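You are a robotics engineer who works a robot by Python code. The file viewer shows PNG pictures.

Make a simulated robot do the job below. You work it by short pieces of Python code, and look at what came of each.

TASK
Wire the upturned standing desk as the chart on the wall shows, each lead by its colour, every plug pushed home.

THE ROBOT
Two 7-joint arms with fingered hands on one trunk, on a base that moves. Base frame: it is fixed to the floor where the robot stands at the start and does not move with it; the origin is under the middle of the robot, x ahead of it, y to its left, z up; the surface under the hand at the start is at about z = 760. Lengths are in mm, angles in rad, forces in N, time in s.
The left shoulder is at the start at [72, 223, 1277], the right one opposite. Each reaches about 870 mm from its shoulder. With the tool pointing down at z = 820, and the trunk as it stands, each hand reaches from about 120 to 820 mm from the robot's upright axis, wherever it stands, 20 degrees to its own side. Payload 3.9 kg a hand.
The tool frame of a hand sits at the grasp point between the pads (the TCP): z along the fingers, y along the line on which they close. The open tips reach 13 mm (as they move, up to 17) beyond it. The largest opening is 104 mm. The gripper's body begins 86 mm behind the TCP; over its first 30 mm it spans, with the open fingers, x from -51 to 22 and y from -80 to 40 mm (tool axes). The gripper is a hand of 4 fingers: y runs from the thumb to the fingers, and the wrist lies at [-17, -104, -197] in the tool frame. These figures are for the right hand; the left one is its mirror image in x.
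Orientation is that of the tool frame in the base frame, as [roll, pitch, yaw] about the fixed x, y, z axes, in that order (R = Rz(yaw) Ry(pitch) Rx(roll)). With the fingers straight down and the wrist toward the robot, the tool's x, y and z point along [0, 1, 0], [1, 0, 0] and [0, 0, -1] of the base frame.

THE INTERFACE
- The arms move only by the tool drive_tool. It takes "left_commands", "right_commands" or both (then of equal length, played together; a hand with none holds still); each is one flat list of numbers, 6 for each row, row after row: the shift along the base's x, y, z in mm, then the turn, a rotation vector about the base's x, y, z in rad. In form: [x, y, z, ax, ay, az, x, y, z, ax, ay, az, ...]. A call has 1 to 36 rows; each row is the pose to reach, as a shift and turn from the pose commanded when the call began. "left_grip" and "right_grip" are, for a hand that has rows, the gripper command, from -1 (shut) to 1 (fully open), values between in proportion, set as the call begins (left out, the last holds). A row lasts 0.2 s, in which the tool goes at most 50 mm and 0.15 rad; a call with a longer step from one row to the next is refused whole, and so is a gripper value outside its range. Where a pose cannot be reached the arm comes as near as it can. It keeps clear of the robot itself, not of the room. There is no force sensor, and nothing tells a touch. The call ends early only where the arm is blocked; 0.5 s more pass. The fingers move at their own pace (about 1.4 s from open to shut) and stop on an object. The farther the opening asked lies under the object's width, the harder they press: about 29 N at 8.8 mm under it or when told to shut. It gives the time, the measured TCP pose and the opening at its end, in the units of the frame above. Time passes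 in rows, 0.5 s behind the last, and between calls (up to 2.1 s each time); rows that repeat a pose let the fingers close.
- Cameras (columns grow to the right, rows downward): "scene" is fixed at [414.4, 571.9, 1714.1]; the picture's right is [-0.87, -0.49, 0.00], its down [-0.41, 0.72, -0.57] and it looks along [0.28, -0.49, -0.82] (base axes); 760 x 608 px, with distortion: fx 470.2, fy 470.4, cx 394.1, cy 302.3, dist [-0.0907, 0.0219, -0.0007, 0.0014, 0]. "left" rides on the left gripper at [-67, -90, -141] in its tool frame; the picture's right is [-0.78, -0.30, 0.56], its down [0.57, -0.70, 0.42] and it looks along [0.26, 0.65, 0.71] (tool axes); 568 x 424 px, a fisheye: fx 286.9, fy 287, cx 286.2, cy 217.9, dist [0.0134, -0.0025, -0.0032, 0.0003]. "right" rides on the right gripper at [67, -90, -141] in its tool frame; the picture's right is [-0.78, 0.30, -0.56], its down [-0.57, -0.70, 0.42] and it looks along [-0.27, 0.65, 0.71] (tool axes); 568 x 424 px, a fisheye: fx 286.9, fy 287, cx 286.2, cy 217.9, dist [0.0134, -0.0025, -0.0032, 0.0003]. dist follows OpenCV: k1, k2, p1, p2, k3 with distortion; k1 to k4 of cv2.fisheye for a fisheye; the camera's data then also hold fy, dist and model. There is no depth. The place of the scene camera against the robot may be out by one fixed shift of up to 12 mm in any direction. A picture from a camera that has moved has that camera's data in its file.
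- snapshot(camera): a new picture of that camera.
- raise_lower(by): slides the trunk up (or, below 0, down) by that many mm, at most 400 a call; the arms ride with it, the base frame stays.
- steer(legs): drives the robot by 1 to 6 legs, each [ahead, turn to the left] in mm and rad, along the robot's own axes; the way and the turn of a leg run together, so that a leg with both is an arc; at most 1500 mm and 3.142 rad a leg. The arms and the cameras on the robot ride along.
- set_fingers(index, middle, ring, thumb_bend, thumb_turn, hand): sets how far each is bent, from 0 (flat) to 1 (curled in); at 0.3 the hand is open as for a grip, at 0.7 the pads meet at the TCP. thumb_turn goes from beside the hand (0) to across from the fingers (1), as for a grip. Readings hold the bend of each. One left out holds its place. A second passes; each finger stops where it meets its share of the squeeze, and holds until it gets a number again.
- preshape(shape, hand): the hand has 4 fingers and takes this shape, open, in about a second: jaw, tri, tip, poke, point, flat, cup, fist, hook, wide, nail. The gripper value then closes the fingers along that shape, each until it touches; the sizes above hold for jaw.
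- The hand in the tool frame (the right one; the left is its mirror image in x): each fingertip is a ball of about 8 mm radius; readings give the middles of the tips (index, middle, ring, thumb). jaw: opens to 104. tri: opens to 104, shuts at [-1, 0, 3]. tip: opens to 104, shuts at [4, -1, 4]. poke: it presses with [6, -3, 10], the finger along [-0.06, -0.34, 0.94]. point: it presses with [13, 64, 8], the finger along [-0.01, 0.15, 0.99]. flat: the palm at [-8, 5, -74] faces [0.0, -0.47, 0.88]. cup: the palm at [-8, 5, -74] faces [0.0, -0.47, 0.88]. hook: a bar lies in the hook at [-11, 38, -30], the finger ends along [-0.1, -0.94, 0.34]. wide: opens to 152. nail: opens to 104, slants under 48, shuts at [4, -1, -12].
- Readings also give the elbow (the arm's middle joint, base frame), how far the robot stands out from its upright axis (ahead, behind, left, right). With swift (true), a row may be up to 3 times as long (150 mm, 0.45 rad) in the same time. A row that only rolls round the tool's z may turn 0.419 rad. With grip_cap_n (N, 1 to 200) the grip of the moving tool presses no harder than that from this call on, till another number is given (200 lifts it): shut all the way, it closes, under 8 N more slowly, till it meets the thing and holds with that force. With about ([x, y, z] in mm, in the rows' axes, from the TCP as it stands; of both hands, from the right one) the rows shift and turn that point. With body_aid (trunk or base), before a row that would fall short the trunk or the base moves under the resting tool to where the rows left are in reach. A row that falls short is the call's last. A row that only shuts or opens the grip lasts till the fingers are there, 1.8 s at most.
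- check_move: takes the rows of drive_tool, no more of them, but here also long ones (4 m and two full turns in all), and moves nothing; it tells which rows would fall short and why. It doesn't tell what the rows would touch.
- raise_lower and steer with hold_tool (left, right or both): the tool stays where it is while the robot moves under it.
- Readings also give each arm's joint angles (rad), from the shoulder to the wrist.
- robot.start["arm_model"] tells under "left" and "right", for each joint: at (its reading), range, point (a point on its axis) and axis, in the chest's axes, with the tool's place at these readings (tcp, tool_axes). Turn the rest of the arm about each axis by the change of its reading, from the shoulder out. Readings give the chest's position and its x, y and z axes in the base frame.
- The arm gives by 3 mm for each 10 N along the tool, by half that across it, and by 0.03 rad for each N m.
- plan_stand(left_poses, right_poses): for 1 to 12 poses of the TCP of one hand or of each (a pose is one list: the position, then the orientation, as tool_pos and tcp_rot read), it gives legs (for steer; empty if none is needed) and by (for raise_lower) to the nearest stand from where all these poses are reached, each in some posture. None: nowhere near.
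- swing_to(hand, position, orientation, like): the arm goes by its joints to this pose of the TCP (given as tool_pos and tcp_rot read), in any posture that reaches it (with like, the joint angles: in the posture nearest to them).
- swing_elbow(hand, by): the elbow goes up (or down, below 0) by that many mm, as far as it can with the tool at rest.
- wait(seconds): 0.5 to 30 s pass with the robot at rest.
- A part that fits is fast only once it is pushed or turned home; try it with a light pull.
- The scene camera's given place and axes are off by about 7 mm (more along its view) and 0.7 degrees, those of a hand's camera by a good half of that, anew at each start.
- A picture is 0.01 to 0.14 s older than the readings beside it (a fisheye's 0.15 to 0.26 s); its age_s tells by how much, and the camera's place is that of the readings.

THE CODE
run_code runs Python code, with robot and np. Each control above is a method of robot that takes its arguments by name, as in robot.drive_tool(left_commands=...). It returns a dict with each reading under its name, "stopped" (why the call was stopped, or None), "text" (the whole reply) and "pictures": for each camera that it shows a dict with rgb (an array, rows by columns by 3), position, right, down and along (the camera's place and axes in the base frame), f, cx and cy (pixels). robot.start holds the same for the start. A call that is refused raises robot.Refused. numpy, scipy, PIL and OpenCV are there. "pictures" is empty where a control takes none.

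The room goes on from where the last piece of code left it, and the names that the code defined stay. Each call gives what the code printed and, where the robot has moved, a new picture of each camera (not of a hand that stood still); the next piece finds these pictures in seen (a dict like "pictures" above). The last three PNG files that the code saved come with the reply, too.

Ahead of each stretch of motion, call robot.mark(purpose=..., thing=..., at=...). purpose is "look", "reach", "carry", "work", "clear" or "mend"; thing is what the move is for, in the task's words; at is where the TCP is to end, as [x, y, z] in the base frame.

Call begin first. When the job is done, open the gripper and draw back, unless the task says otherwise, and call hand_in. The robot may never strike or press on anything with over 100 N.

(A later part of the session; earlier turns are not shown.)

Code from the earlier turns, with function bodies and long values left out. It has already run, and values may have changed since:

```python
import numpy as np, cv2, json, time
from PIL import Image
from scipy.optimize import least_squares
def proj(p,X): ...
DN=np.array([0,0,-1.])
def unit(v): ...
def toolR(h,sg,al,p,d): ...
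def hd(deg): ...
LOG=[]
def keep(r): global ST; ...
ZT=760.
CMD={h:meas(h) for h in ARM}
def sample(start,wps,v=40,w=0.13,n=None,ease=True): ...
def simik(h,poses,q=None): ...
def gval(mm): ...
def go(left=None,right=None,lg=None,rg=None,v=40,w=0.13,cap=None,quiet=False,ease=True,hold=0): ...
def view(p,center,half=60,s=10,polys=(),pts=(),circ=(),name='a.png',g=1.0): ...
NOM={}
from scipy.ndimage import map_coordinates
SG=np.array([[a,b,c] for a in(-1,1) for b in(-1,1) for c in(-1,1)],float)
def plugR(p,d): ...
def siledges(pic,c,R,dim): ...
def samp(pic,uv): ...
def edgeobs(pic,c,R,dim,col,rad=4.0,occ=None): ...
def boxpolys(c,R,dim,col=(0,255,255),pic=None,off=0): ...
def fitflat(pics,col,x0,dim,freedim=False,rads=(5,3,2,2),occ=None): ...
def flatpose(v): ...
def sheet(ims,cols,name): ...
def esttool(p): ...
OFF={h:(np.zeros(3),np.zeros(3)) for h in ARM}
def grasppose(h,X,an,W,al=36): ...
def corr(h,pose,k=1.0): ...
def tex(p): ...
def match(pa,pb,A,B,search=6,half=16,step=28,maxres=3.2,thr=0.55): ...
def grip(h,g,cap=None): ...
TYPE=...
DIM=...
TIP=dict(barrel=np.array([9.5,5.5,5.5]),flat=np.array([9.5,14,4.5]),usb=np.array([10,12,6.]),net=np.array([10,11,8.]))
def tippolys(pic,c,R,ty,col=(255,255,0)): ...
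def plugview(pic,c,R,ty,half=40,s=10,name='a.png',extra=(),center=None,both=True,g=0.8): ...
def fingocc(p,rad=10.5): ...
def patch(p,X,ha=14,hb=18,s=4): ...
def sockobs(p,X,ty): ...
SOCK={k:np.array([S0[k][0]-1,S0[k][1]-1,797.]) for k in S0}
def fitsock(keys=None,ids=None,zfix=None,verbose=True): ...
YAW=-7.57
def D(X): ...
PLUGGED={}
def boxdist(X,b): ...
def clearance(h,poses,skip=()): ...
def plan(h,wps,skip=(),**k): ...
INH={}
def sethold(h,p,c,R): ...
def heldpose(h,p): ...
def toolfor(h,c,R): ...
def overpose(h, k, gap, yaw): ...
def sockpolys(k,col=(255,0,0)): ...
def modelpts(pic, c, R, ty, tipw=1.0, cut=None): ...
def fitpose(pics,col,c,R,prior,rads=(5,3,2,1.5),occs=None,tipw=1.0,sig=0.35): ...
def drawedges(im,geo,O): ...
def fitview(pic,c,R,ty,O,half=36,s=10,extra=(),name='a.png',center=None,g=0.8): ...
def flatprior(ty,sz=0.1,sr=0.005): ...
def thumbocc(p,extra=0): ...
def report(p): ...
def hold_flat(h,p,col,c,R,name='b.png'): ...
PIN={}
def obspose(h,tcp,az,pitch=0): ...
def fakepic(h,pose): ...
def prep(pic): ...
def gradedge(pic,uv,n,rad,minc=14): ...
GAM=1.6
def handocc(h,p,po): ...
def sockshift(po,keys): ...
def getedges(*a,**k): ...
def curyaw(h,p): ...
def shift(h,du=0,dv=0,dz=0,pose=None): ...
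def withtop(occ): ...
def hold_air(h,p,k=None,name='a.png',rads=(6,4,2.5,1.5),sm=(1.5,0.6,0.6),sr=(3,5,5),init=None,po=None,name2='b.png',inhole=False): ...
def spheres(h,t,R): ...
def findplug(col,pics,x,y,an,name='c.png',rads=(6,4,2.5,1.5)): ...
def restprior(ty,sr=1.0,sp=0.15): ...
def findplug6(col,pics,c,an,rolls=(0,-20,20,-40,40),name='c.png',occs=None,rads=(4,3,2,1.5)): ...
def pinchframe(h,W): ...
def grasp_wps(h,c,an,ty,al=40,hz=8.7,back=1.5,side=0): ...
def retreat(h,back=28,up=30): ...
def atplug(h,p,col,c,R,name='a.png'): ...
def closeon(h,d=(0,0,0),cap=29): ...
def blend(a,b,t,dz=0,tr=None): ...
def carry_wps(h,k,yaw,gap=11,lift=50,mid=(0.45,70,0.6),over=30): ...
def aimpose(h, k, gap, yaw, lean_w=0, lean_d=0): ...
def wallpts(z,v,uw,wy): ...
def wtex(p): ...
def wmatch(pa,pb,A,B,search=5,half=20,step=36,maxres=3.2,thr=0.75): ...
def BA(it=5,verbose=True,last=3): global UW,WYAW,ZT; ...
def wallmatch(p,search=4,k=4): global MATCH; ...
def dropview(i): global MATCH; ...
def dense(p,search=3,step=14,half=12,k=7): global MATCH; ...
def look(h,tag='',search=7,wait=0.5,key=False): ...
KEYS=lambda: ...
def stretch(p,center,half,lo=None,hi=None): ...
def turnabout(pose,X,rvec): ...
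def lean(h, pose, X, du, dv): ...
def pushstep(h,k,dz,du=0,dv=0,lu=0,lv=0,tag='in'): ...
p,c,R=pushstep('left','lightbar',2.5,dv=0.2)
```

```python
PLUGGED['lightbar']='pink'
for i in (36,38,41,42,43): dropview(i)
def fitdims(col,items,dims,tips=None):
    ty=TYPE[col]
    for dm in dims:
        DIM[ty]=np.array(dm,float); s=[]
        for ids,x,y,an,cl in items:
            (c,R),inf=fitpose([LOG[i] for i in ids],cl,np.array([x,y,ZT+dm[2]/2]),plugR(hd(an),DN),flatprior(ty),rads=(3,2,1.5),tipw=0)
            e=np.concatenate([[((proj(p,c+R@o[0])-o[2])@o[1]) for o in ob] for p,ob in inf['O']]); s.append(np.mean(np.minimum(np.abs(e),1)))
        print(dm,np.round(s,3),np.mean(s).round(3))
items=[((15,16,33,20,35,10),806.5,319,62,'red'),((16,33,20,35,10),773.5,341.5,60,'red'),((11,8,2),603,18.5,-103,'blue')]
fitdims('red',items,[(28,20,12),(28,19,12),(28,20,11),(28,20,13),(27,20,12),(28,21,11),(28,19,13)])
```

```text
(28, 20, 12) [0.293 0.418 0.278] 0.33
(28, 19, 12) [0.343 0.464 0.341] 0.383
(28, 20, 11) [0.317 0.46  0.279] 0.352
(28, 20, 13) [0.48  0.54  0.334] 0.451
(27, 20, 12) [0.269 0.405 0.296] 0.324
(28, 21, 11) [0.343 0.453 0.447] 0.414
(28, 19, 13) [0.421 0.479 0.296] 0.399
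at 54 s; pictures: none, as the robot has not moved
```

```python
def solvedims(ty,items,d0,tip=False):
    DIM[ty]=np.array(d0,float)
    for rep in range(3):
        OB=[]; dm0=DIM[ty].copy()
        for ids,x,y,an,cl in items:
            (c,R),inf=fitpose([LOG[i] for i in ids],cl,np.array([x,y,ZT+dm0[2]/2]),plugR(hd(an),DN),flatprior(ty),rads=(3,2,1.5),tipw=0)
            OB.append((c,np.arctan2(R[1,0],R[0,0]),[(p,np.array([o[0] for o in ob]),np.array([o[1] for o in ob]),np.array([o[2] for o in ob]),np.array([o[3] for o in ob])) for p,ob in inf['O'] if len(ob)]))
        def f(v):
            dm=v[:3]; out=[]
            for k,(c,an,O) in enumerate(OB):
                cc=np.array([c[0]+v[3+3*k],c[1]+v[4+3*k],ZT+dm[2]/2]); R=plugR(hd(np.degrees(an+v[5+3*k])),DN)
                out+=[((proj(p,cc+(X*dm/dm0)@R.T)-Q)*N).sum(1)*w for p,X,N,Q,w in O]
            return np.concatenate(out)
        s=least_squares(f,np.r_[dm0,np.zeros(3*len(OB))],loss='soft_l1',f_scale=0.2); DIM[ty]=s.x[:3]
    print(ty,DIM[ty],np.median(np.abs(s.fun)).round(3)); return OB
OBf=solvedims('flat',items,(27.5,20,12))
OBb=solvedims('barrel',[((16,10,7),665,353.5,-78,'pink'),((11,8,10,2),686.5,12,73,'white'),((11,8,2),649.5,21,74,'white'),((11,8,2),661.5,-208,-8,'purple'),((20,15,16,33,0),575,367.5,139,'black')],(28,15,12.5))
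OBu=solvedims('usb',[((20,10,2,7,1),566.5,260,176,'orange'),((20,10,2,15,7),565,222,171,'orange'),((2,1,0),540,-86,-85,'yellow'),((2,1,0),502.5,-90,-85,'yellow')],(27,16,12))
ims=[]
for ty,OB,k,ids in (('flat',OBf,2,(11,8)),('flat',OBf,1,(33,)),('usb',OBu,0,(20,)),('usb',OBu,2,(2,)),('usb',OBu,1,(10,))):
    c,an,_=OB[k]
    for i in ids: ims.append(plugview(LOG[i],c,plugR(hd(np.degrees(an)),DN),ty,26,9,name=None,both=False))
sheet(ims,3,'a.png')
```

```text
flat [27.249 19.448 12.593] 0.212
barrel [27.344 15.246 12.594] 0.146
usb [26.674 14.268 13.717] 0.283
at 54 s; pictures: a.png
```

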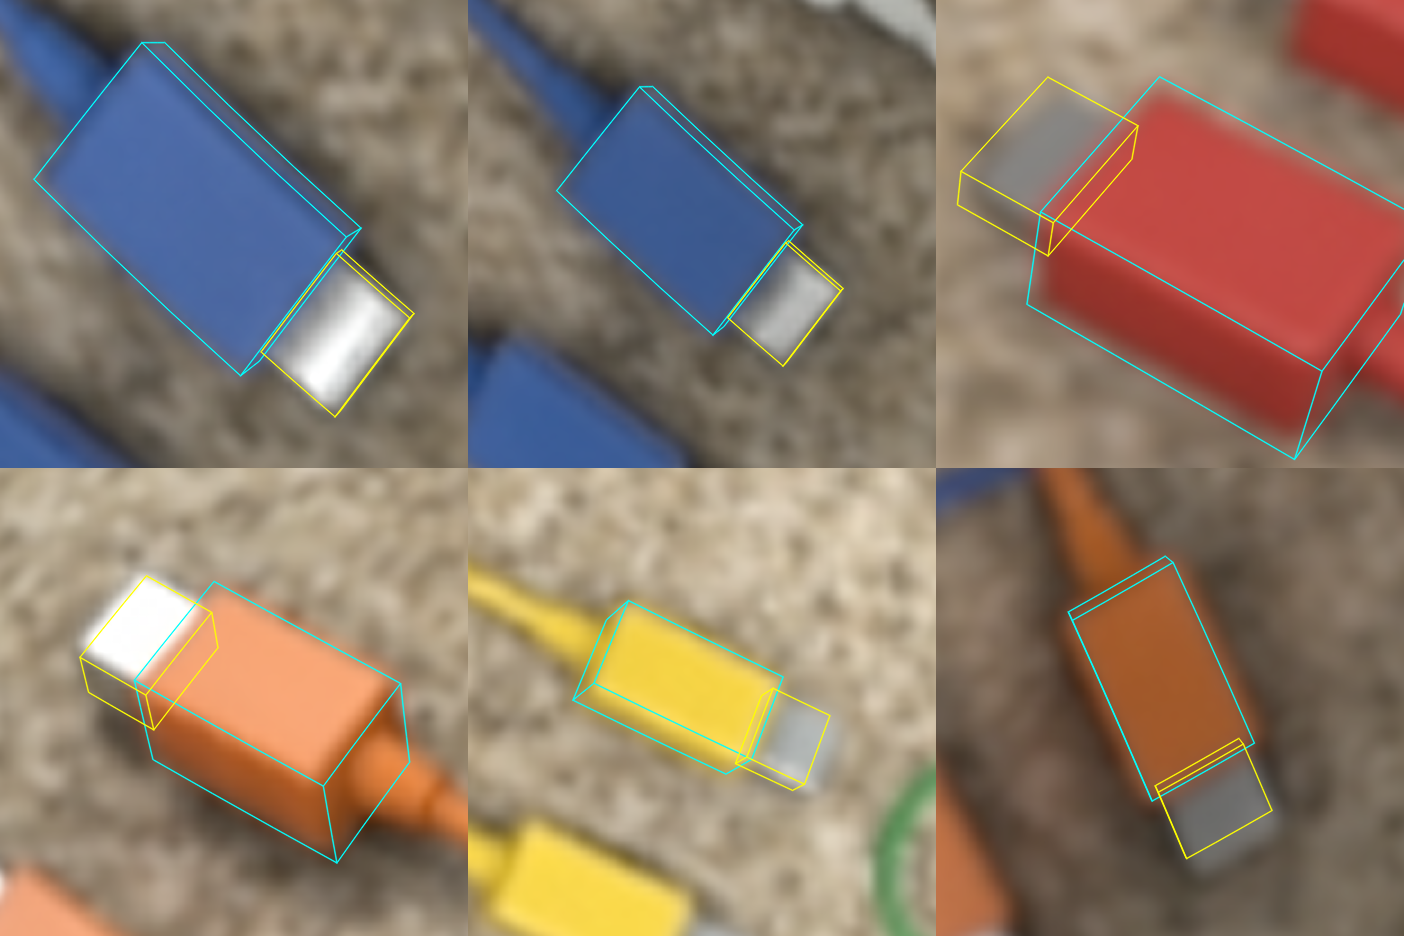

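```python
DIM['flat']=np.array([27.4,19.7,12.5]); TIP['flat']=np.array([9,14,4.5]); DIM['barrel']=np.array([27.5,15.1,12.6]); DIM['usb']=np.array([27.4,16,12.5]); TIP['usb']=np.array([10,12,7.5])
PLG={'redA':(OBf[0][0],np.degrees(OBf[0][1])),'redB':(OBf[1][0],np.degrees(OBf[1][1]))}; print(PLG)
def nomhold(h,ty,al):
    c0,Rs=pinchframe(h,DIM[ty][1]); R_=toolR(h,1,al,hd(0),DN)@Rs.T
    return (c0+R_.T@np.array([1.5,0,-4.5]),R_.T@plugR(hd(0),DN))
def simchain(h,start,q,wps,skip=(),label=''):
    global ST
    sv=ST; ST=dict(ST); ST[h+'_joint angles']=q
    ps=sample(start,wps); print(label,len(ps),'rows'); clearance(h,ps[2:],skip); qe=simik(h,ps)[-1][0]; ST=sv; return qe
def simjob(h,start,q,pre,c,an,ty,al,k,yaw,via=(),mid=(0.45,50,0.55)):
    AB,G=grasp_wps(h,c,an,ty,al=al,hz=10)
    q=simchain(h,start,q,list(pre)+list(via)+[(AB[0]+[0,0,30],AB[1]),AB,G],skip=list(PLUGGED),label='reach')
    sv=INH.get(h); INH[h]=nomhold(h,ty,al); H=overpose(h,k,-9,yaw); INH[h]=sv
    L=(G[0]+[0,0,50],G[1]); H1=(H[0]+[0,0,50],H[1])
    q=simchain(h,G,q,[L,blend(L,H1,*mid),H1,H],label='carry'); return H,q
for nm in ('redA','redB'):
    print(nm); simjob('left',CMD['left'],np.array(ST['left_joint angles']),retreat('left',40,60),*PLG[nm],'flat',41,'lmotor',YAW)
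print('right hand to red')
for nm in ('redA','redB'):
    AB,G=grasp_wps('right',*PLG[nm],'flat',al=40,hz=10); simchain('right',CMD['right'],np.array(ST['right_joint angles']),[AB,G])
```

```text
{'redA': (array([805.024, 318.804, 766.942]), np.float64(62.19191642014832)), 'redB': (array([772.63 , 341.715, 767.156]), np.float64(59.66091437662488))}
redA
reach 25 rows
 clear: [('ringPIP', (3.1, 'desk', 22)), ('idxDIP', (11.4, 'desk', 22)), ('midPIP', (13.4, 'desk', 22)), ('thumbIP', (18.8, 'supply', 22)), ('idxPIP', (24.7, 'desk', 22))]
 ik: maxerr 0.0 0.000 minmargin 0.17 qend [ 1.261  0.689 -1.822  1.308  1.544 -1.718 -2.095] elbow [ 626.  336. 1132.]
carry 22 rows
 clear: [('cam', (0.3, 'plug d_lamp', 19)), ('thumbIP', (17.8, 'lmotor', 19)), ('idxDIP', (18.9, 'lmotor', 19)), ('thumbbase', (35.1, 'lmotor', 19)), ('idxPIP', (35.5, 'lmotor', 19))]
 ik: maxerr 0.0 0.000 minmargin 0.30 qend [ 0.275  0.98  -0.096  1.105  2.118 -1.006 -2.304] elbow [ 457.  490. 1034.]
redB
reach 25 rows
 clear: [('ringPIP', (3.1, 'desk', 22)), ('idxDIP', (11.4, 'desk', 22)), ('midPIP', (13.4, 'desk', 22)), ('thumbIP', (21.7, 'desk', 22)), ('idxPIP', (24.7, 'desk', 22))]
 ik: maxerr 0.0 0.000 minmargin 0.18 qend [ 1.24   0.834 -1.827  1.541  1.473 -1.702 -2.031] elbow [ 615.  376. 1142.]
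carry 22 rows
 clear: [('cam', (0.3, 'plug d_lamp', 19)), ('thumbIP', (17.8, 'lmotor', 19)), ('idxDIP', (18.9, 'lmotor', 19)), ('thumbbase', (35.1, 'lmotor', 19)), ('idxPIP', (35.5, 'lmotor', 19))]
 ik: maxerr 0.0 0.000 minmargin 0.32 qend [ 0.278  0.988 -0.109  1.103  2.133 -1.001 -2.309] elbow [ 458.  491. 1036.]
right hand to red
 16 rows
 clear: [('ringPIP', (4.1, 'desk', 13)), ('idxDIP', (11.6, 'desk', 13)), ('midPIP', (14.1, 'desk', 13)), ('idxPIP', (17.6, 'supply', 13)), ('thumbIP', (21.9, 'desk', 13))]
 ik: maxerr 0.0 0.000 minmargin 0.03 qend [ 1.055 -0.371 -1.63   0.709  0.245 -1.026  2.716] elbow [ 494.  -32. 1032.]
 16 rows
 clear: [('ringPIP', (4.1, 'desk', 13)), ('idxDIP', (11.6, 'desk', 13)), ('midPIP', (14.1, 'desk', 13)), ('thumbIP', (21.9, 'desk', 13)), ('idxPIP', (25.2, 'desk', 13))]
 ik: maxerr 8.1 0.015 minmargin 0.03 qend [ 1.209 -0.371 -1.839  0.848  0.463 -1.109  2.928] elbow [ 509.  -27. 1057.]
at 54 s; pictures: none, as the robot has not moved
```

```python
def pulltest(h,k,extra=2.0,lookit=True):
    o=OFF[h][0]; tgt=(CMD[h][0]+[o[0]*0.7,o[1]*0.7,o[2]+extra],CMD[h][1])
    robot.mark(purpose='work',thing='light pull on %s plug'%PIN[h]['col'],at=tgt[0].tolist())
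    go(**{h:[tgt]},v=5.0,ease=False)
    if lookit:
        p=look(h,'pull '+k); hold_air(h,p,k,sr=(3,5,10),inhole=True); dropview(p['id']); return p
p=pulltest('left','lightbar')
AB,G=grasp_wps('left',*PLG['redA'],'flat',al=41,hz=9.6)
W=retreat('left',45,65)+[(AB[0]+[0,0,35],AB[1]),AB,G]
plan('left',W,skip=['lightbar'])
```

```text
left t 55.3 pos [1054.7  299.9  817.3] err [ 0.627 -1.16   0.134] [-0.002  0.001  0.001] open 9.7 tips [-8.1, 11.1, 4.2] [0.5, -13.1, 1.8] q [0.621, 0.586, -0.115, 0.843, 1.902, -0.695, -2.279] elbow [552.9, 382.9, 1007.5] chest z 1181.7
view 45 pull lightbar n [31, 10, 11, 8, 70, 41, 43, 32] res 0.24 ZT 760.73 dp [-0.609  0.753 -0.438 -0.264 -0.659 -1.572] est-cmd [-0.407 -0.847 -0.553] [-2.073 -0.304  0.822] read-cmd [ 0.627 -1.16   0.234]
 own res 0.07 [17] turn in hand [-1.4  1.6 -2.2] slip [ 1.83 -0.    0.17] sd tip [0.15 0.29 0.55] sd rot [1.8 2.2 1.2]
    tip-socket: u -0.12 v -0.36 up -7.13 gap under body 1.87 lean u -1.5 v -4.1 deg yaw-desk 10.0
 clear: [('ringPIP', (2.7, 'desk', 24)), ('idxDIP', (11.0, 'desk', 24)), ('midPIP', (13.0, 'desk', 24)), ('thumbIP', (18.8, 'supply', 24)), ('idxPIP', (24.3, 'desk', 24))]
 ik: maxerr 0.0 0.000 minmargin 0.16 qend [ 1.264  0.693 -1.827  1.328  1.549 -1.715 -2.08 ] elbow [ 630.  339. 1133.]
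  25 rows; every row is in reach
at 56 s; pictures: scene, a.png
```

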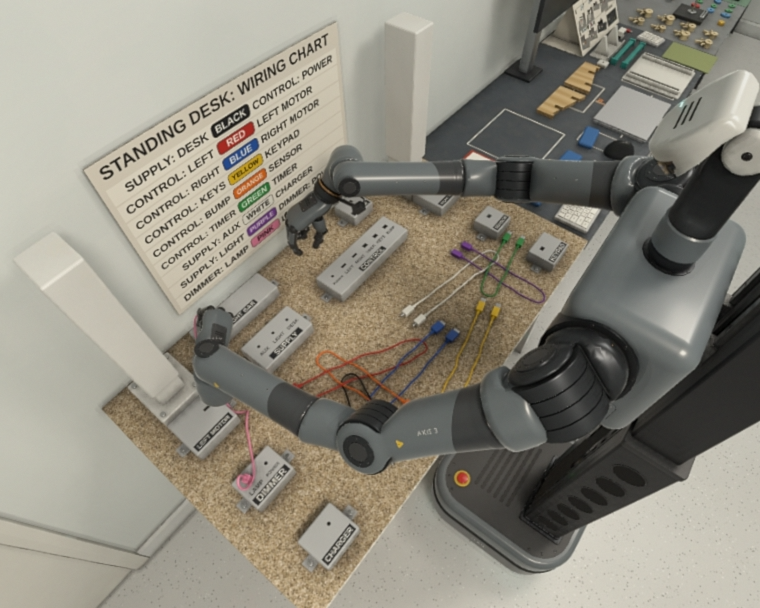

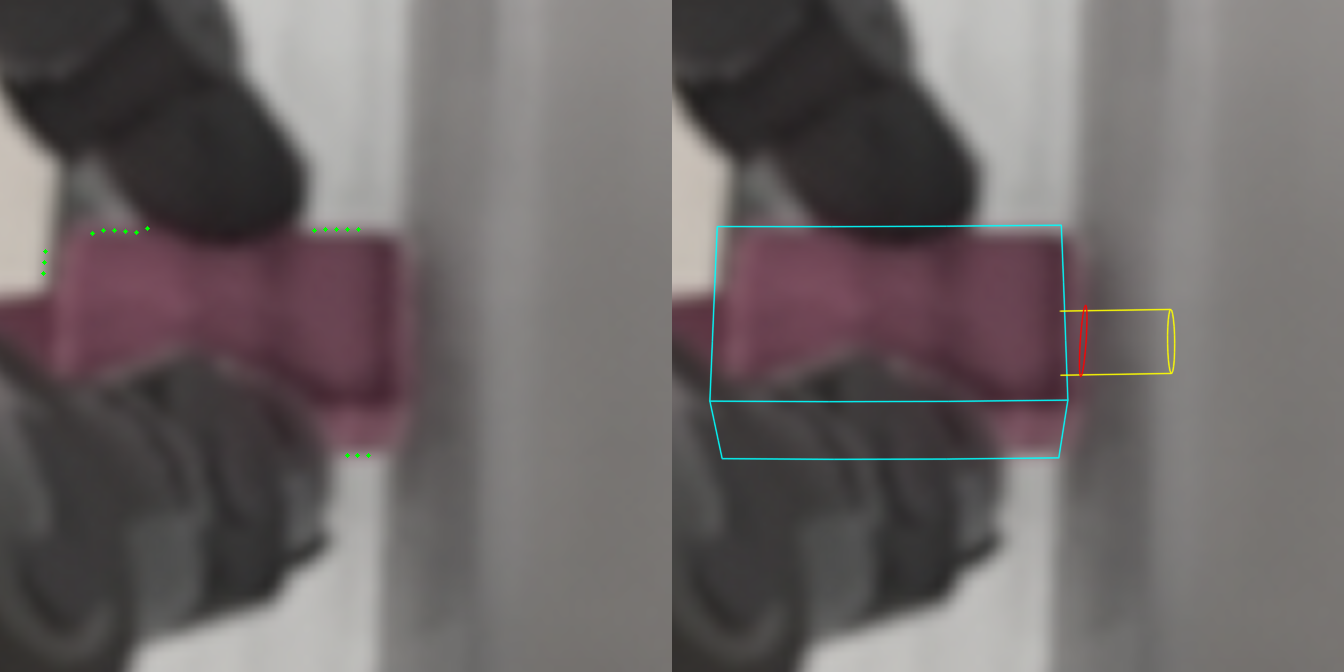

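```python
def withtop(occ): return (lambda X: (occ is not None and occ(X)))
_ge2=getedges
def getedges(pic,c,R,*a,**k):
    up=R[2,0]<-0.8
    return [o for o in _ge2(pic,c,R,*a,**k) if not(up and o[4].startswith('tip') and (c+R@o[0])[2]<ZT+36+1.2)]
robot.mark(purpose='clear',thing='pink plug in LIGHT BAR',at=W[1][0].tolist())
grip('left',gval(25))
robot.mark(purpose='reach',thing='red lead, far plug',at=G[0].tolist())
go(left=W,v=32)
p=look('left','at redA',key=True)
cA,RA=atplug('left',p,'red',PLG['redA'][0],plugR(hd(PLG['redA'][1]),DN))
po=look('right','observe',wait=0)
c=SOCK['lightbar']+[0,0,DIM['barrel'][0]/2]; R=plugR(DN,hd(YAW+9))
a=plugview(sockshift(po,['s_aux']),c,R,'barrel',22,14,name=None,center=c); Image.fromarray(a).save('b.png')
```

```text
grip 57.3 None open 25.8 [-8.6, 20.4, 4.1] [0.0, -20.3, 3.2] [0.61, 0.93, 0.95, 0.6, 1.0]
left t 62.9 pos [801.7 312.2 769.6] err [ 0.369 -0.674 -0.707] [0.002 0.004 0.002] open 25.8 tips [-7.6, 18.6, 4.4] [0.0, -20.3, 3.2] q [1.183, 0.698, -1.712, 1.312, 1.457, -1.784, -2.089] elbow [619.7, 347.8, 1117.7] chest z 1183.6
view 46 at redA n [91, 55, 32, 29, 44, 98] res 0.22 ZT 760.51 dp [-0.165 -0.249  1.543 -0.198  0.336  0.787] est-cmd [-0.722  0.103  0.747] [1.691 3.639 1.525] read-cmd [ 0.369 -0.674 -0.707]
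 plug [804.886 319.27  766.664] yaw 60.7 res 0.19 [79] index (p,w,height) [ -3.7 -20.8   9.6] thumb [-0.6 18.7 10.9]
view 47 observe n [104, 54, 57, 29, 63, 60, 30, 26, 29, 26] res 0.15 ZT 760.49 dp [ 0.704  0.732 -0.476 -1.126  0.556  0.93 ] est-cmd [ 0.439  0.379 -0.623] [-3.587  0.109  4.129] read-cmd [-0.1 -1.2  0. ]
 socket residuals in observer []
at 63 s; pictures: scene, left, a.png, b.png
```

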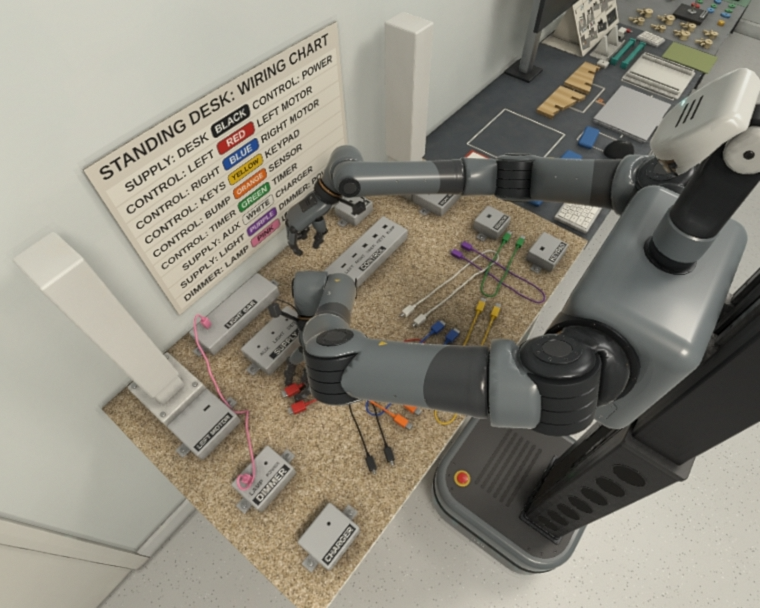

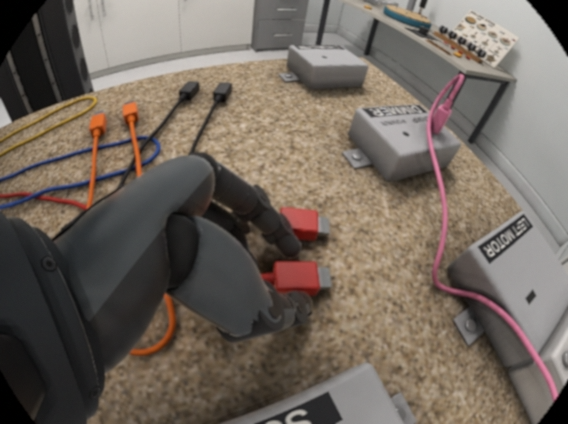

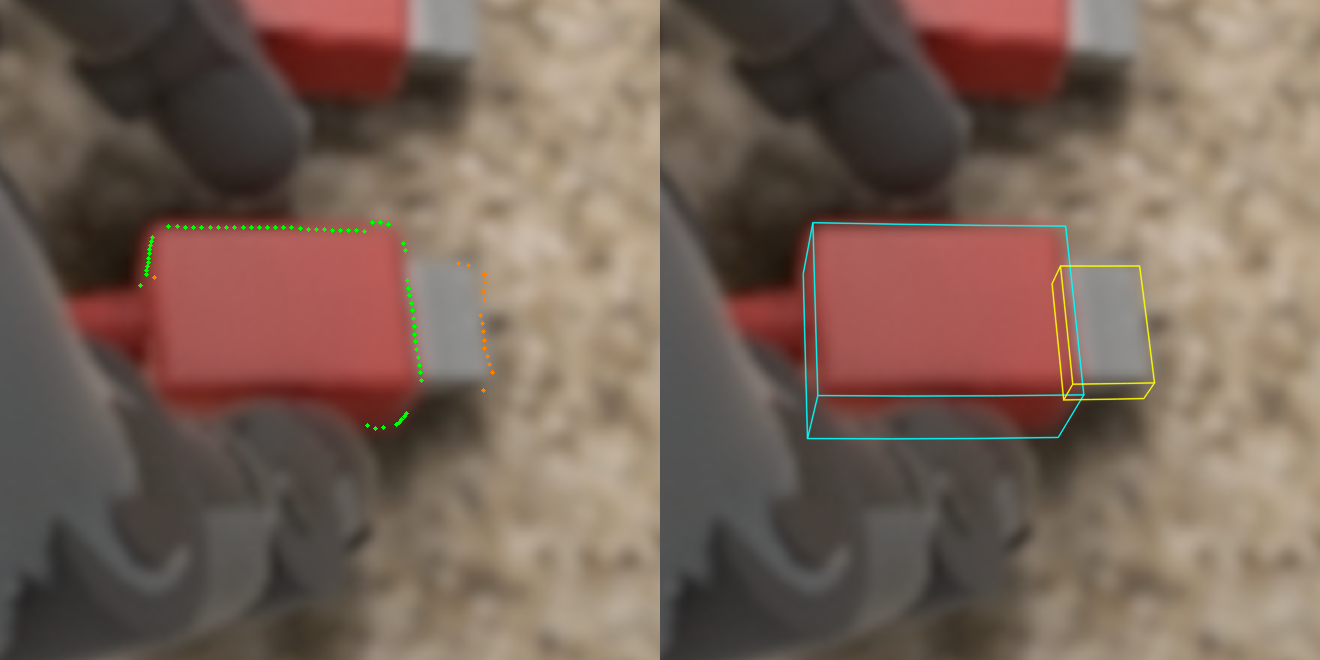

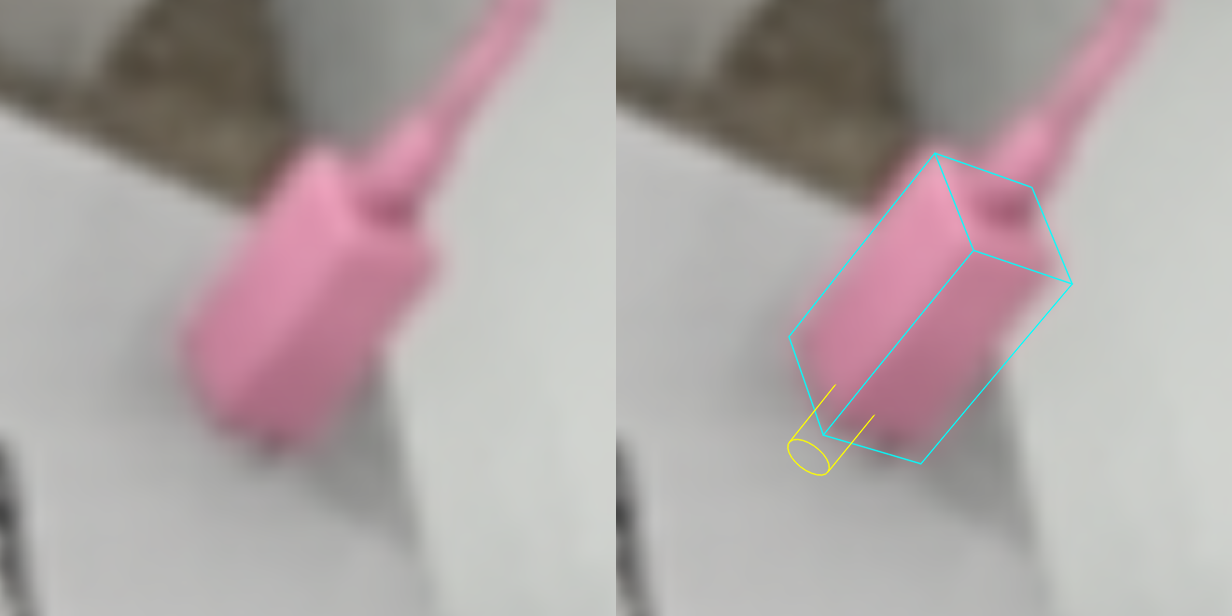

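```python
closeon('left',[0,0,0],cap=29)
p=look('left','closed redA'); print(ST['left_opening'],ST['left_fingertips'])
hold_flat('left',p,'red',cA,RA,name='a.png'); dropview(p['id'])
fitsock(['lmotor'],ids=KEYS(),zfix=36)
W=carry_wps('left','lmotor',YAW,gap=8,lift=55,mid=(0.45,45,0.55))
plan('left',W)
print(D(W[-1][0]+W[-1][1]@NOM['left'][0]),(W[-1][0]+W[-1][1]@NOM['left'][0])[2]-ZT-36)
```

```text
left t 64.5 pos [800.1 313.4 771.4] err [-1.231  0.526  1.093] [ 0.002 -0.001  0.005] open 14.7 tips [-8.4, 12.5, 4.6] [2.5, -16.9, 2.1] q [1.183, 0.703, -1.71, 1.318, 1.454, -1.782, -2.086] elbow [622.8, 348.0, 1117.2] chest z 1183.6
view 48 closed redA n [165, 91, 57, 42, 34, 47] res 0.16 ZT 760.64 dp [ 1.432 -0.211 -0.159 -0.322 -0.183  0.405] est-cmd [-0.571  1.201  2.795] [ 3.361 -3.439  3.508] read-cmd [-1.231  1.226  1.993]
11.7 [[-8.2, 11.0, 3.6], [11.0, -3.1, -56.4], [29.4, -5.2, -63.4], [4.0, -16.0, 1.8]]
in hand [-0.142 -0.172  8.29 ] tips in plug frame [ -0.922 -12.705  -7.034] [-2.31  16.843 -4.561]
 flat fit [803.216 319.113 766.99 ] yaw 56.8 tilt [-0.357 -0.451] res 0.33 [81]
lmotor [922.656 451.295 796.655] h 36.01 [(0, 0.15), (15, 0.21), (16, 0.09), (33, 0.09), (46, 0.22)] [ 5.5 14.5]
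 clear: [('cam', (7.7, 'plug d_lamp', 21)), ('thumbIP', (25.0, 'supply', 0)), ('ringPIP', (25.9, 'desk', 0)), ('idxDIP', (34.2, 'desk', 0)), ('midPIP', (36.2, 'desk', 0))]
 ik: maxerr 0.0 0.000 minmargin 0.22 qend [ 0.271  0.966 -0.037  1.084  2.147 -1.067 -2.258] elbow [ 459.  490. 1035.]
  22 rows; every row is in reach
[686.751 645.419] 55.42301752983042
at 65 s; pictures: scene, left, a.png
```

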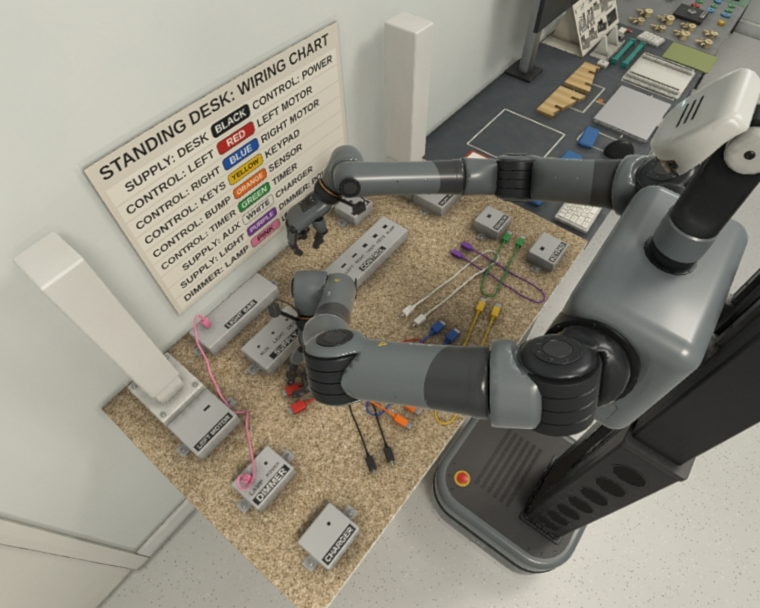

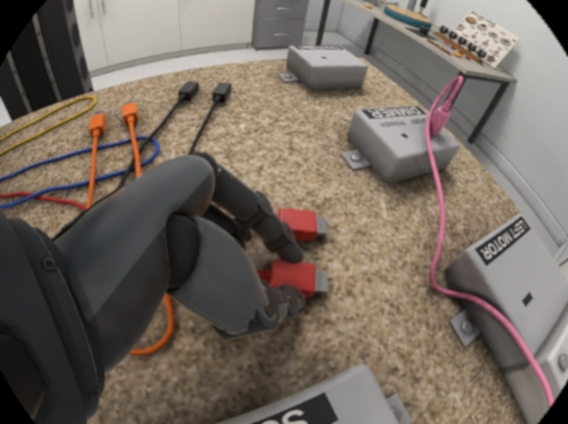

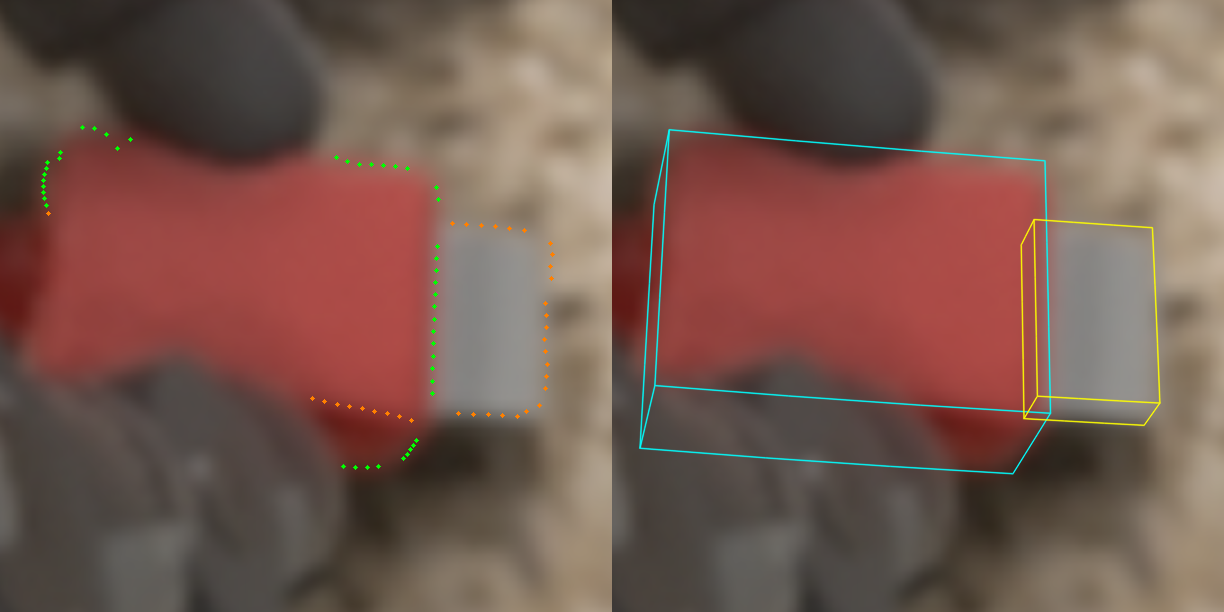

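```python
def hold_flat(h,p,col,c,R,name='b.png',sr=0.12):
    ty=TYPE[col]
    pr=lambda c,R: np.array([((c+(SG*(DIM[ty]/2-0.5))@R.T)[:,2].min()-0.5-ZT)/0.35,R[2,0]/0.04,R[2,1]/sr])
    (c,R),inf=fitpose([p],col,c,R,pr,rads=(5,3,2,1.5),occs=[thumbocc(p)],tipw=0.6)
    sethold(h,p,c,R); t,Rt=esttool(p); T=t+np.array(p['r'][h+'_fingertips'])@Rt.T
    PIN[h]=dict(mid=((T[0]+T[3])/2-c)@R,R=INH[h][1].copy(),col=col)
    print(' flat fit',c,'yaw %.1f'%np.degrees(np.arctan2(R[1,0],R[0,0])),'tilt',np.degrees(R[2,:2]),'res %.2f'%inf['res'],inf['n'],'sd rot',inf['sdrot'].round(1))
    im=fitview(p,c,R,ty,inf['O'][0][1],40,8,name=None)
    b=view(p,c+R[:,0]*6,40,8,circ=[(T[0],7,(255,0,255)),(T[3],8.5,(255,0,255))],polys=boxpolys(c,R,DIM[ty],pic=p)+tippolys(p,c,R,ty),name=None,g=0.8)[0]; im[:,640:]=b
    if name: Image.fromarray(im).save(name)
    return c,R
p=look('left','closed redA'); print(ST['left_opening'],ST['left_fingertips'])
hold_flat('left',p,'red',cA,RA,name='a.png'); dropview(p['id'])
sv=(INH['left'],PIN['left'])
hold_flat('left',LOG[46],'red',cA,RA,name='b.png')
INH['left'],PIN['left']=sv
```

```text
view 49 closed redA n [165, 91, 57, 42, 36, 46] res 0.16 ZT 760.62 dp [ 1.295 -0.125 -0.133 -0.169 -0.34   0.708] est-cmd [-0.724  1.205  3.016] [ 3.599 -3.777  3.867] read-cmd [-1.231  1.126  2.193]
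11.4 [[-8.2, 11.0, 3.6], [11.0, -2.7, -56.5], [30.1, -4.9, -63.5], [4.0, -16.0, 1.8]]
in hand [-0.489 -0.774  7.494] tips in plug frame [ -1.145 -13.56   -5.297] [-2.196 16.095 -4.534]
 flat fit [803.458 318.748 768.12 ] yaw 56.4 tilt [-2.324 -3.816] res 0.32 [79] sd rot [1.4 1.  0.6]
in hand [-2.824 -2.625  7.159] tips in plug frame [ -3.7   -20.991  -5.157] [-0.149 18.297 -1.124]
 flat fit [805.012 318.788 767.795] yaw 60.0 tilt [0.343 7.659] res 0.22 [94] sd rot [1.3 1.1 0.7]
at 66 s; pictures: scene, a.png, b.png
```

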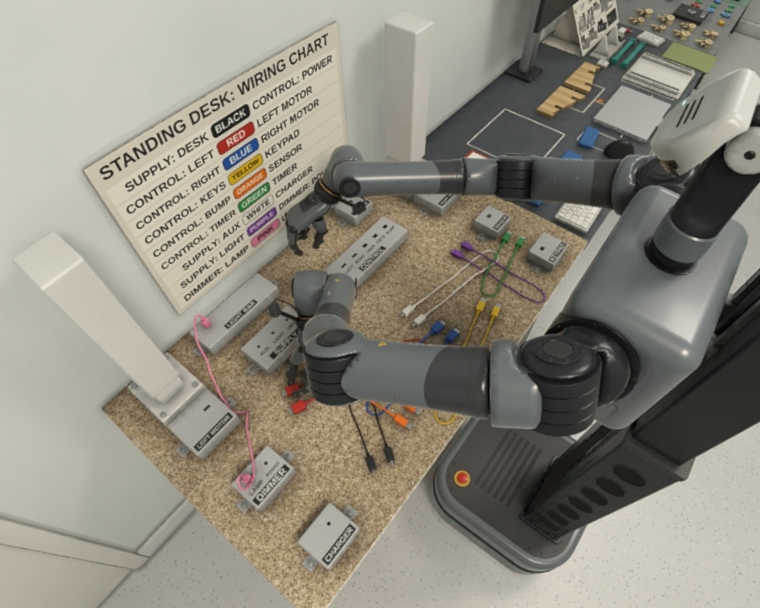

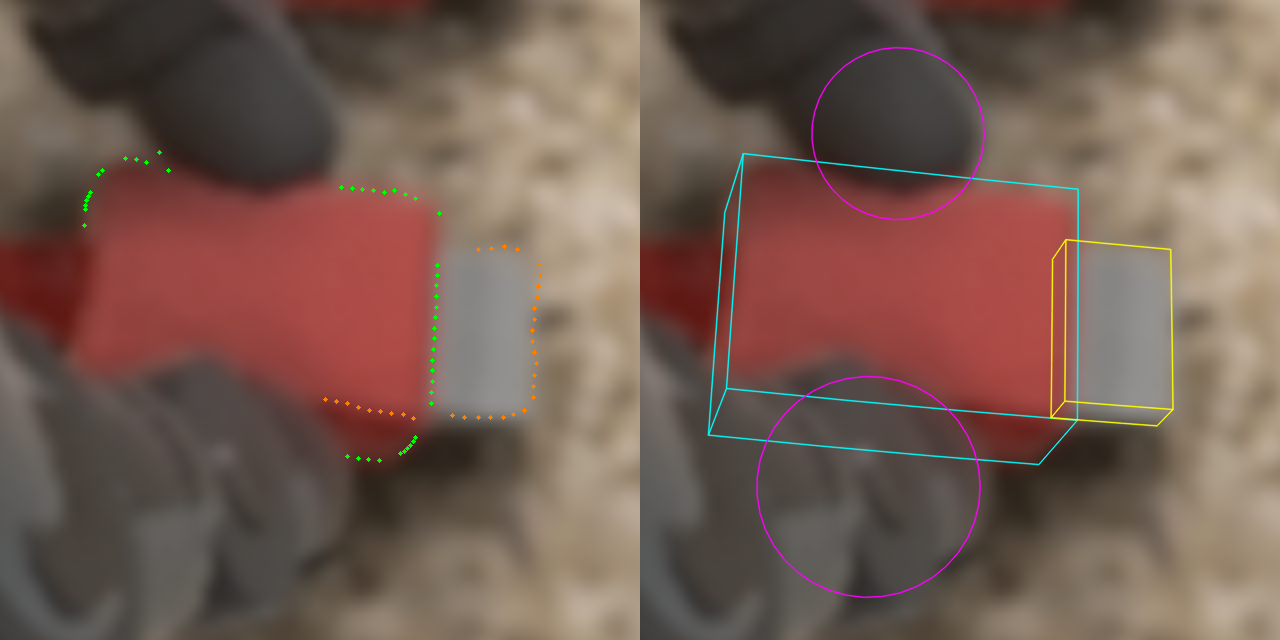

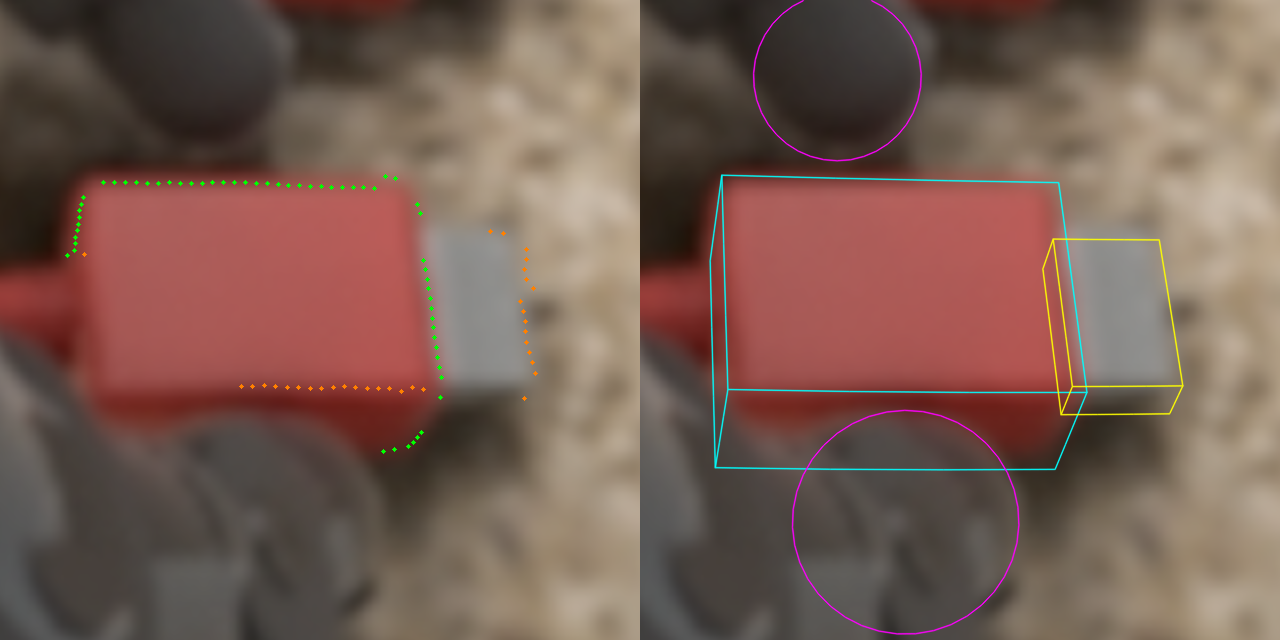

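```python
CW=0.3
def gradedge(pic,uv,n,rad,minc=14):
    ts=np.arange(-rad-3.5,rad+3.51,0.25); tg=np.array([-n[1],n[0]])
    prof=np.mean([np.stack([map_coordinates(pic['cub'][k],[(uv[1]+o*tg[1]+ts*n[1]),(uv[0]+o*tg[0]+ts*n[0])],order=3,prefilter=False,mode='nearest') for k in range(3)],-1) for o in(-0.5,0.5)],0)
    prof=np.clip(prof,1,None); Y0=np.clip(prof@np.array([0.299,0.587,0.114]),1,None); m0=Y0.mean(); Y=(Y0/m0)**GAM*m0/GAM
    F=np.c_[Y,CW*(prof[:,0]-Y0),CW*(prof[:,2]-Y0)]
    g=np.gradient(F,axis=0)*4; mag=np.linalg.norm(g,axis=1)
    pk=[i for i in range(1,len(ts)-1) if abs(ts[i])<=rad and mag[i]>=mag[i-1] and mag[i]>mag[i+1]]
    if not pk: return None
    i=max(pk,key=lambda i:np.sqrt(mag[i])*np.exp(-0.5*(ts[i]/(rad*1.1))**2))
    if mag[i]<minc/3.6: return None
    e=g@unit(g[i]); lo=i; hi=i
    while lo>0 and e[lo-1]>0.5*e[i] and e[lo-1]<=e[lo]+1e-6: lo-=1
    while hi<len(ts)-1 and e[hi+1]>0.5*e[i] and e[hi+1]<=e[hi]+1e-6: hi+=1
    w=e[lo:hi+1]-0.5*e[i]; t=(w*ts[lo:hi+1]).sum()/w.sum()
    return t,mag[i]*1.2,prof[max(i-9,0)],prof[min(i+9,len(ts)-1)]
def solvedims(ty,items,d0,show=None):
    DIM[ty]=np.array(d0,float)
    for rep in range(3):
        OB=[]; dm0=DIM[ty].copy()
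        for ids,x,y,an,cl in items:
            (c,R),inf=fitpose([LOG[i] for i in ids],cl,np.array([x,y,ZT+dm0[2]/2]),plugR(hd(an),DN),flatprior(ty),rads=(3,2,1.8,1.5),tipw=0,occs=[thumbocc(LOG[i]) if LOG[i]['cam']!='scene' else None for i in ids])
            OB.append((c,np.arctan2(R[1,0],R[0,0]),[(p,np.array([o[0] for o in ob]),np.array([o[1] for o in ob]),np.array([o[2] for o in ob]),np.array([o[3] for o in ob])) for p,ob in inf['O'] if len(ob)],inf['O']))
        def f(v):
            dm=v[:3]; out=[]
            for k,(c,an,O,_) in enumerate(OB):
                cc=np.array([c[0]+v[3+3*k],c[1]+v[4+3*k],ZT+dm[2]/2]); R=plugR(hd(np.degrees(an+v[5+3*k])),DN)
                out+=[((proj(p,cc+(X*dm/dm0)@R.T)-Q)*N).sum(1)*w for p,X,N,Q,w in O]
            return np.concatenate(out)
        s=least_squares(f,np.r_[dm0,np.zeros(3*len(OB))],loss='soft_l1',f_scale=0.2); DIM[ty]=s.x[:3]
    print(ty,DIM[ty],np.median(np.abs(s.fun)).round(3))
    if show: c,an,_,O=OB[0]; fitview(O[0][0],c,plugR(hd(np.degrees(an)),DN),ty,O[0][1],36,9,name=show)
    return OB
for RB in (1.0,1.6):
    solvedims('flat',[((46,33,16),804.9,319.2,61,'red')],(27.4,18.5,12),'a.png')
    solvedims('flat',[((11,8),603,18.5,-103,'blue')],(27.4,18.5,12))
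    solvedims('flat',[((46,33,16),804.9,319.2,61,'red'),((11,8),603,18.5,-103,'blue'),((46,33,16,20),772.6,341.7,60,'red')],(27.4,18.5,12))
    solvedims('barrel',[((16,10),665,353.5,-78,'pink'),((33,20),701.6,372.4,-81,'pink')],(27.5,15,12.5),'b.png')
    solvedims('barrel',[((11,8),686.5,12,73,'white'),((11,8),649.5,21,74,'white'),((11,8),661.5,-208,-8,'purple')],(27.5,15,12.5))
```

```text
flat [27.337 18.326 13.162] 0.253
flat [27.037 18.504 18.832] 0.097
flat [27.394 19.47  12.397] 0.238
barrel [27.552 14.543 13.341] 0.205
Traceback (most recent call last):
  File "code63", line 40, in <module>
    solvedims('barrel',[((11,8),686.5,12,73,'white'),((11,8),649.5,21,74,'white'),((11,8),661.5,-208,-8,'purple')],(27.5,15,12.5))
    ~~~~~~~~~^^^^^^^^^^^^^^^^^^^^^^^^^^^^^^^^^^^^^^^^^^^^^^^^^^^^^^^^^^^^^^^^^^^^^^^^^^^^^^^^^^^^^^^^^^^^^^^^^^^^^^^^^^^^^^^^^^^^^
  File "code63", line 23, in solvedims
    (c,R),inf=fitpose([LOG[i] for i in ids],cl,np.array([x,y,ZT+dm0[2]/2]),plugR(hd(an),DN),flatprior(ty),rads=(3,2,1.8,1.5),tipw=0,occs=[thumbocc(LOG[i]) if LOG[i]['cam']!='scene' else None for i in ids])
              ~~~~~~~^^^^^^^^^^^^^^^^^^^^^^^^^^^^^^^^^^^^^^^^^^^^^^^^^^^^^^^^^^^^^^^^^^^^^^^^^^^^^^^^^^^^^^^^^^^^^^^^^^^^^^^^^^^^^^^^^^^^^^^^^^^^^^^^^^^^^^^^^^^^^^^^^^^^^^^^^^^^^^^^^^^^^^^^^^^^^^^^^^^^^^^^
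  File "code31", line 83, in fitpose
    C=np.linalg.inv(s.jac.T@s.jac); Jt=np.c_[np.eye(3),-skew(np.array([DIM[ty][0]/2+TIP[ty][0],0,0]))]
numpy.linalg.LinAlgError: Singular matrix
at 66 s; pictures: a.png, b.png
```

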